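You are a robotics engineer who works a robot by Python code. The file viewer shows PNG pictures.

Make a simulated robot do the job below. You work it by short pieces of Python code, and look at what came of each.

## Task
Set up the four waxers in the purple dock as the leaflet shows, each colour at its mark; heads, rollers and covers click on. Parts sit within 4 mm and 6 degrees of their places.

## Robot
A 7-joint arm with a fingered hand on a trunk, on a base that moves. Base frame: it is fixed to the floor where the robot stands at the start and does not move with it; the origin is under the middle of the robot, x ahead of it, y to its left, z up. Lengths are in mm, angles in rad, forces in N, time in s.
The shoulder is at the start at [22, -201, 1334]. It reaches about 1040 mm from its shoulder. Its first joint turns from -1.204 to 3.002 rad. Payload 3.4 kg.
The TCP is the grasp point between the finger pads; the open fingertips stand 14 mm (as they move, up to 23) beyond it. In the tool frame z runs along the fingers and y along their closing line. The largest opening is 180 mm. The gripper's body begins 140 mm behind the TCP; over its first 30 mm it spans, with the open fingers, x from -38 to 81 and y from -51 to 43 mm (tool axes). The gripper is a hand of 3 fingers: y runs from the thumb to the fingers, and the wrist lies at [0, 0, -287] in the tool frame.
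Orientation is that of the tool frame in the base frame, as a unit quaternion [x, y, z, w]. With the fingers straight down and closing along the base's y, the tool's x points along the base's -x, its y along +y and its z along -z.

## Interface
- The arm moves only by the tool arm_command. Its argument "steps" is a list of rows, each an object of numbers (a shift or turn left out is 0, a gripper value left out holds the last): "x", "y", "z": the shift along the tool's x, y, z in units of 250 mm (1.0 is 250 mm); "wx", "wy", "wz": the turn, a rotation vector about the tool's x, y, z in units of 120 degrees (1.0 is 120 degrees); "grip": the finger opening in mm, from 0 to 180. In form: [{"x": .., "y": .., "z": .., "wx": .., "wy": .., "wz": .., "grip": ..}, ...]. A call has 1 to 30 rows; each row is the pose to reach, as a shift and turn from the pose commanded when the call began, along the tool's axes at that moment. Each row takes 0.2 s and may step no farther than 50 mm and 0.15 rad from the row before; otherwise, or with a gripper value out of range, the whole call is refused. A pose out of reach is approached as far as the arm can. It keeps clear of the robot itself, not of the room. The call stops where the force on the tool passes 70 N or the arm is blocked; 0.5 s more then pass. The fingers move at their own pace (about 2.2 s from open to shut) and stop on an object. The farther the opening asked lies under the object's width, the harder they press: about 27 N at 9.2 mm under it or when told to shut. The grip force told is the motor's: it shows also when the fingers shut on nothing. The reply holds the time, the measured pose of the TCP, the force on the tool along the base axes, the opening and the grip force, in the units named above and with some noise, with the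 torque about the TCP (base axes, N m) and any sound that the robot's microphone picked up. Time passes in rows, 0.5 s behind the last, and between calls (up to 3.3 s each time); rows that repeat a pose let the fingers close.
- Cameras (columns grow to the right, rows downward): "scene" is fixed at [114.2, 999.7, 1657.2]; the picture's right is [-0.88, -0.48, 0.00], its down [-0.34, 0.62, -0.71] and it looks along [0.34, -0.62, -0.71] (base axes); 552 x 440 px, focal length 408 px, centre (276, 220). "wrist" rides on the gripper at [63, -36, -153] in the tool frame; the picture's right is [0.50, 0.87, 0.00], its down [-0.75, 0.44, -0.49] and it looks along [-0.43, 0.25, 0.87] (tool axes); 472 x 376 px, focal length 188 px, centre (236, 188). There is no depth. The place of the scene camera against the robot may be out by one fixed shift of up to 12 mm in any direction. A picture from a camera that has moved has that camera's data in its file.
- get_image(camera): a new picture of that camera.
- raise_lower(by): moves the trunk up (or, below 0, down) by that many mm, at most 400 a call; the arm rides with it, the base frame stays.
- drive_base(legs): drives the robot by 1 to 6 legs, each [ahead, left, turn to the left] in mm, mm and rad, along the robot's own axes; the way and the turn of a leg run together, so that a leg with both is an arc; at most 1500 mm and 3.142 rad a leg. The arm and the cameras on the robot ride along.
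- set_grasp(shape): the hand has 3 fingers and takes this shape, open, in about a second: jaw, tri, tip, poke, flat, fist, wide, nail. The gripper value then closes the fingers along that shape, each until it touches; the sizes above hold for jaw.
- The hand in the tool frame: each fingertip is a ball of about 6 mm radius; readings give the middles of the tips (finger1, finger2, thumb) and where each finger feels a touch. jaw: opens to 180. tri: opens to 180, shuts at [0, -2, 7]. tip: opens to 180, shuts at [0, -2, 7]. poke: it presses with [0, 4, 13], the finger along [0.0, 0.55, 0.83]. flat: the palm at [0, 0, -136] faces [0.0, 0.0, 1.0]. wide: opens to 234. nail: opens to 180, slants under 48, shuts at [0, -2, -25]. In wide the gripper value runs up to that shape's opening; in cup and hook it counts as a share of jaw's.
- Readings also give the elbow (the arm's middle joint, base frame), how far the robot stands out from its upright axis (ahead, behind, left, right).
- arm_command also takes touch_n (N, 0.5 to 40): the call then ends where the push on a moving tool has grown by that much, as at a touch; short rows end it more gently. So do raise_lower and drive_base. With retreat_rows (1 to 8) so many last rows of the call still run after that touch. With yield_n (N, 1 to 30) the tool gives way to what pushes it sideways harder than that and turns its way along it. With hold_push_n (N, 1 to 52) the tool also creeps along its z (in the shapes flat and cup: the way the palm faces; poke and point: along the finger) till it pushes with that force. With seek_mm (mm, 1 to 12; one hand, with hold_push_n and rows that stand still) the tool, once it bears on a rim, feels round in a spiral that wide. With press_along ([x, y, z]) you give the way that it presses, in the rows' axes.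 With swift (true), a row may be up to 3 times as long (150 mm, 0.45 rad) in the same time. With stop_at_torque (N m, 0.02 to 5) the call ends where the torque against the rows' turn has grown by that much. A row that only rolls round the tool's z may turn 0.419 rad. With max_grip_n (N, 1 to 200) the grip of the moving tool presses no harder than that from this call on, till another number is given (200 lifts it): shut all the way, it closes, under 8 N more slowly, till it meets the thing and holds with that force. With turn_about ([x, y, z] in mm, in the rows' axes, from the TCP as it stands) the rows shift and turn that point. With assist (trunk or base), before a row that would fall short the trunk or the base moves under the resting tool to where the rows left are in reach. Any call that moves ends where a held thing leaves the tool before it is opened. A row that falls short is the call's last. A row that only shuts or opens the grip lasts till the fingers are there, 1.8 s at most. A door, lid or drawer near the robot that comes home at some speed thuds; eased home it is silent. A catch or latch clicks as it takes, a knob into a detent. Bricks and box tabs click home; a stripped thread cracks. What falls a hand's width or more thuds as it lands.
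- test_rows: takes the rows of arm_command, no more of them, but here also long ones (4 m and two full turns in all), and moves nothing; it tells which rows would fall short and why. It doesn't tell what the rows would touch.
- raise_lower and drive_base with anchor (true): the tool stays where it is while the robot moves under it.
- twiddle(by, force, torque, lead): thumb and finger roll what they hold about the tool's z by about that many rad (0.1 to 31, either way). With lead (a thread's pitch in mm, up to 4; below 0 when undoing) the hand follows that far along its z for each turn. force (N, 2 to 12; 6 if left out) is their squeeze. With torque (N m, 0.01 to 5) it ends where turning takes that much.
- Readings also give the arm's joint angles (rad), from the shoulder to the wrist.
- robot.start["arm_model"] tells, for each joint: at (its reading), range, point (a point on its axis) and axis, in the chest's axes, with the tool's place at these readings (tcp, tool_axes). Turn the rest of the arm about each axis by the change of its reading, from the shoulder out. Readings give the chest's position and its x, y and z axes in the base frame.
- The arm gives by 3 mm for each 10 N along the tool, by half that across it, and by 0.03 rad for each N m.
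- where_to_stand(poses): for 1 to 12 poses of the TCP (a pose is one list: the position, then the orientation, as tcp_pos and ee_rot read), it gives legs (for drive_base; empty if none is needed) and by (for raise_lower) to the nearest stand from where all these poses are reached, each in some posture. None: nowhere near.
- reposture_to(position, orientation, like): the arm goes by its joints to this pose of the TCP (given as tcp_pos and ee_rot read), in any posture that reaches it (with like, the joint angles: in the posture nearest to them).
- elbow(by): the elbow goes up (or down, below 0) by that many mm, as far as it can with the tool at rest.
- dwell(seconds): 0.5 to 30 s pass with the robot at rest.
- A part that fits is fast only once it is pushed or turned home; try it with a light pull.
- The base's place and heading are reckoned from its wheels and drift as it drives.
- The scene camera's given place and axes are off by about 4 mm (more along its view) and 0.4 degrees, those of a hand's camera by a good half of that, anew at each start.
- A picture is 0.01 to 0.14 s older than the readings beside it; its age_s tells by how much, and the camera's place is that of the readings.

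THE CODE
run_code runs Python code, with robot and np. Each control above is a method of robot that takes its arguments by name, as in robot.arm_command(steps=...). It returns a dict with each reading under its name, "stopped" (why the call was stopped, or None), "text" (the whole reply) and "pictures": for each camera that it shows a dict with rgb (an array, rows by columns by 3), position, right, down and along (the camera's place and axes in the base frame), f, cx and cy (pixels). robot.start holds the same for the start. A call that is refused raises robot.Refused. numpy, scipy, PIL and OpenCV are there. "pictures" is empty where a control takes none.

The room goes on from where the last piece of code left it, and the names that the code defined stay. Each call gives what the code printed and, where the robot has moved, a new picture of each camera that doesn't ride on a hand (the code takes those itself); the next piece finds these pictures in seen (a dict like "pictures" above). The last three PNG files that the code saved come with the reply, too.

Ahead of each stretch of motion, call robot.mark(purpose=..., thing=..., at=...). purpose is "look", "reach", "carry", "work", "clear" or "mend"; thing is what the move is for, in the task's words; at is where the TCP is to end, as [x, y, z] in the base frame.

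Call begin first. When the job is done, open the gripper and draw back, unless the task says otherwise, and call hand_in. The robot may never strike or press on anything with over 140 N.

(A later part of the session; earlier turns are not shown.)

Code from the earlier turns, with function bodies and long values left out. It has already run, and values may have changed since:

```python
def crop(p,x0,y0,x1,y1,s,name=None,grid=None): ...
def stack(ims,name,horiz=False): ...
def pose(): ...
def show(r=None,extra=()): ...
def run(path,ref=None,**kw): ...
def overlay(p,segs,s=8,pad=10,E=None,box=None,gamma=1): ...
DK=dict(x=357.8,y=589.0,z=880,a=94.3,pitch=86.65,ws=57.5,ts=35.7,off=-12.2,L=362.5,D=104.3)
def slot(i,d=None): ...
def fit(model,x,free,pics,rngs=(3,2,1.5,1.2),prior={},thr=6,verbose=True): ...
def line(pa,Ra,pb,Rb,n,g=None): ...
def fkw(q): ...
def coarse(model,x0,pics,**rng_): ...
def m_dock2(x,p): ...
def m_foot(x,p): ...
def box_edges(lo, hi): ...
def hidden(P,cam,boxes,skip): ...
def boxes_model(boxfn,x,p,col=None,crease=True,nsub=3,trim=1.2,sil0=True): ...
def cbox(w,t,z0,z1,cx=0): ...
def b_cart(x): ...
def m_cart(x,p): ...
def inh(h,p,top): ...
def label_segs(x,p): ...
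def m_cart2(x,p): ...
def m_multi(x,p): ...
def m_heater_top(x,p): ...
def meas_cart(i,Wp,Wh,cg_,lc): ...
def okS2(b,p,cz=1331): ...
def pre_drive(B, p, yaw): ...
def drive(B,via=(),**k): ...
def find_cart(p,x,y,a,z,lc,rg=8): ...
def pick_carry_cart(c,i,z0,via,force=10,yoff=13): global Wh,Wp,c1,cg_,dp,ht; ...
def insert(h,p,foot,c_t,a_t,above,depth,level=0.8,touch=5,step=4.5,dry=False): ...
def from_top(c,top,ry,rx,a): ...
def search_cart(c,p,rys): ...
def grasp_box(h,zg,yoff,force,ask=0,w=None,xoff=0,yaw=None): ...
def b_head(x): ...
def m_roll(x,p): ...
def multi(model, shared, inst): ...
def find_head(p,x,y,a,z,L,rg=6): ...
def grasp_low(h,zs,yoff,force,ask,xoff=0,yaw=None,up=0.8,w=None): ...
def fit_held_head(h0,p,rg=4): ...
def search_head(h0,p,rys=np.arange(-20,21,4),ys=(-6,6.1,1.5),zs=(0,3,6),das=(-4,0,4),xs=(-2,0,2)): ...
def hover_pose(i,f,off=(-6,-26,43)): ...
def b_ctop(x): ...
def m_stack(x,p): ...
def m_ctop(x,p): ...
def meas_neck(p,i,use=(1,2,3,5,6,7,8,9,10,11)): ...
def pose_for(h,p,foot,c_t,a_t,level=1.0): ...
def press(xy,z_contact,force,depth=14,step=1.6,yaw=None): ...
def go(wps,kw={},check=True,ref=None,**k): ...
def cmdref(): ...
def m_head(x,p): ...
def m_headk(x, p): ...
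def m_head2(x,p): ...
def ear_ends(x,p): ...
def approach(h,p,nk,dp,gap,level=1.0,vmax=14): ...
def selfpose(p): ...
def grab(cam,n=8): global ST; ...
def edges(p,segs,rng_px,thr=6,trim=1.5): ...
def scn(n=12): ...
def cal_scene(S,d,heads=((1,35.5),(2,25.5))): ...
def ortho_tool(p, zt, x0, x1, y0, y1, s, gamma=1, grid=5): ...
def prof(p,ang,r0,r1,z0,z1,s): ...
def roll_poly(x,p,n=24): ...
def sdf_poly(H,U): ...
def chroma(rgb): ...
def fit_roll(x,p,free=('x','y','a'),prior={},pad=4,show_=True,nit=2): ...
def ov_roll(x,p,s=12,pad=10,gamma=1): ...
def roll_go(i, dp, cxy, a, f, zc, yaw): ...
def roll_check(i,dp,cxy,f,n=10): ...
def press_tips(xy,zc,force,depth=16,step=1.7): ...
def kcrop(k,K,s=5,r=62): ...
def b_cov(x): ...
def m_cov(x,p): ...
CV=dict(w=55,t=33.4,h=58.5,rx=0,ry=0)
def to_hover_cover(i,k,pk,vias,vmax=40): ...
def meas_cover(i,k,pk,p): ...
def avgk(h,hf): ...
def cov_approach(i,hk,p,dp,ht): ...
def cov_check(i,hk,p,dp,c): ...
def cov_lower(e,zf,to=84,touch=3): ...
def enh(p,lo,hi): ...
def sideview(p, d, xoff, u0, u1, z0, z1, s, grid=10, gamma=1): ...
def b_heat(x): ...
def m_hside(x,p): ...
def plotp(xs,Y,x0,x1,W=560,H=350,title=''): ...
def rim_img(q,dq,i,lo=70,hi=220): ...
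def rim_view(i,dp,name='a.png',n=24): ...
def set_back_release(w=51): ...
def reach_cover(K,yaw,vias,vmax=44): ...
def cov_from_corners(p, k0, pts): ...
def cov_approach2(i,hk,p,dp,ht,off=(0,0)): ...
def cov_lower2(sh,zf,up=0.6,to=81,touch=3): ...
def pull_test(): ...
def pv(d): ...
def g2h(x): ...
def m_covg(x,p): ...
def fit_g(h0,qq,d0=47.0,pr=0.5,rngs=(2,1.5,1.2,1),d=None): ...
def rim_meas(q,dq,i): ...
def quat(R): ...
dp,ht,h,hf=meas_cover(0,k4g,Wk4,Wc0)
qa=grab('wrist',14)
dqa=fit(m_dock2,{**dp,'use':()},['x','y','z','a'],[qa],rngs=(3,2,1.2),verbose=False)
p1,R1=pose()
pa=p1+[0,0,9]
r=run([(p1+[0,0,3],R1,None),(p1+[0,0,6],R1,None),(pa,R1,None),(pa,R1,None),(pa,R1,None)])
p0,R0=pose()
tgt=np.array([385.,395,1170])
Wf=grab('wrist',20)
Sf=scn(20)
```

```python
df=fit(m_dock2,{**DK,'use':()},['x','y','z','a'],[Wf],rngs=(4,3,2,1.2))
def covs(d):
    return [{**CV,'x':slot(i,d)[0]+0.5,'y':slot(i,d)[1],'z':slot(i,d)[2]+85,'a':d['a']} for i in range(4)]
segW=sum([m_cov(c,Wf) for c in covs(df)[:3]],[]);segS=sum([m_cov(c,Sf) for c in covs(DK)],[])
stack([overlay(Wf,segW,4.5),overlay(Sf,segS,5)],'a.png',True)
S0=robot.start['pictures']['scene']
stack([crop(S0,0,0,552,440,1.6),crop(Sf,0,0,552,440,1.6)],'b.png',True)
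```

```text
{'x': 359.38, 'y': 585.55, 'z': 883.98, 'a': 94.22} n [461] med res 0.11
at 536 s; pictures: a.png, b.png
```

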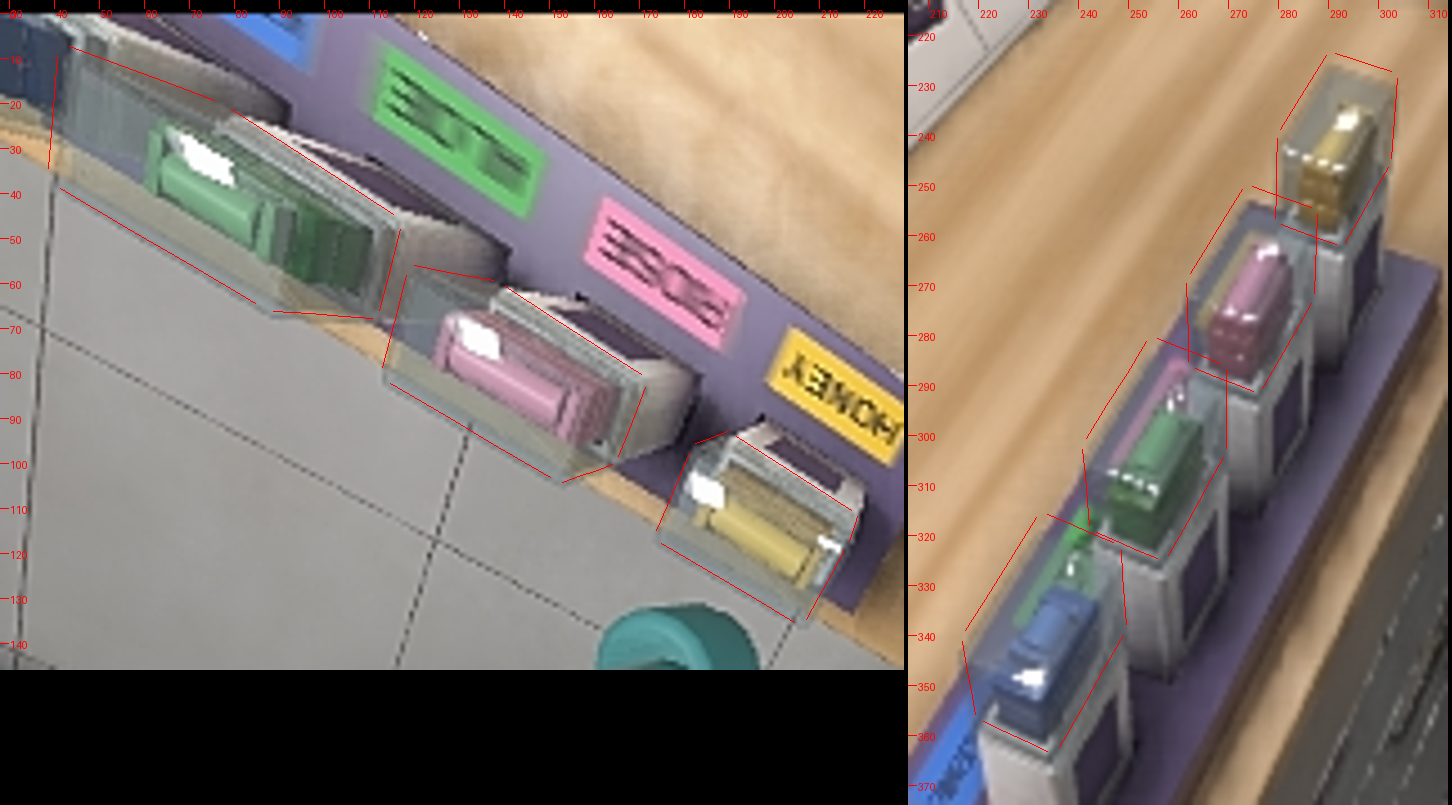

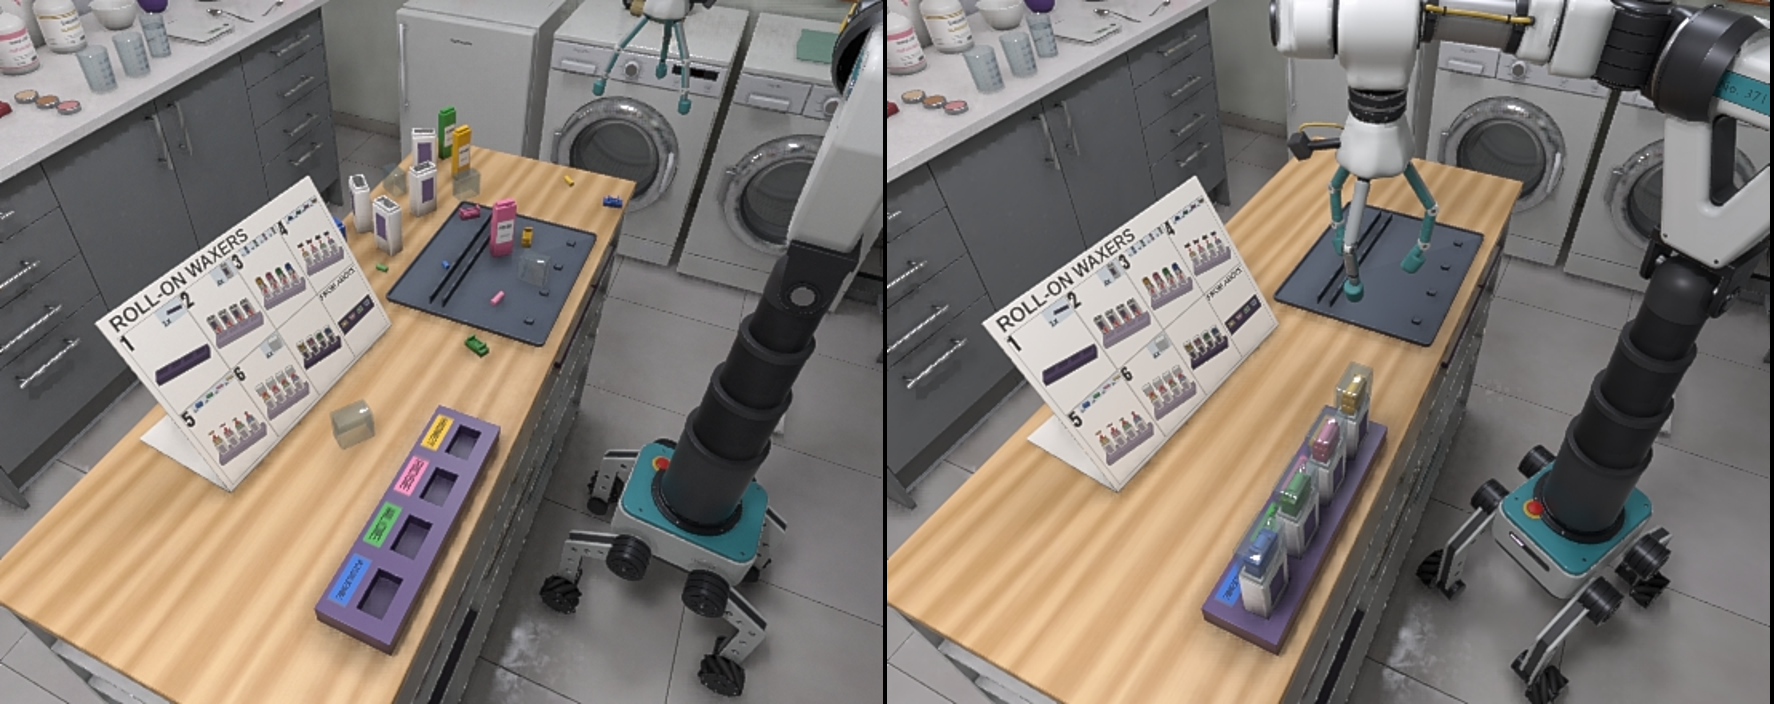

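Request:
hand_in()

```text
Handed in.
```

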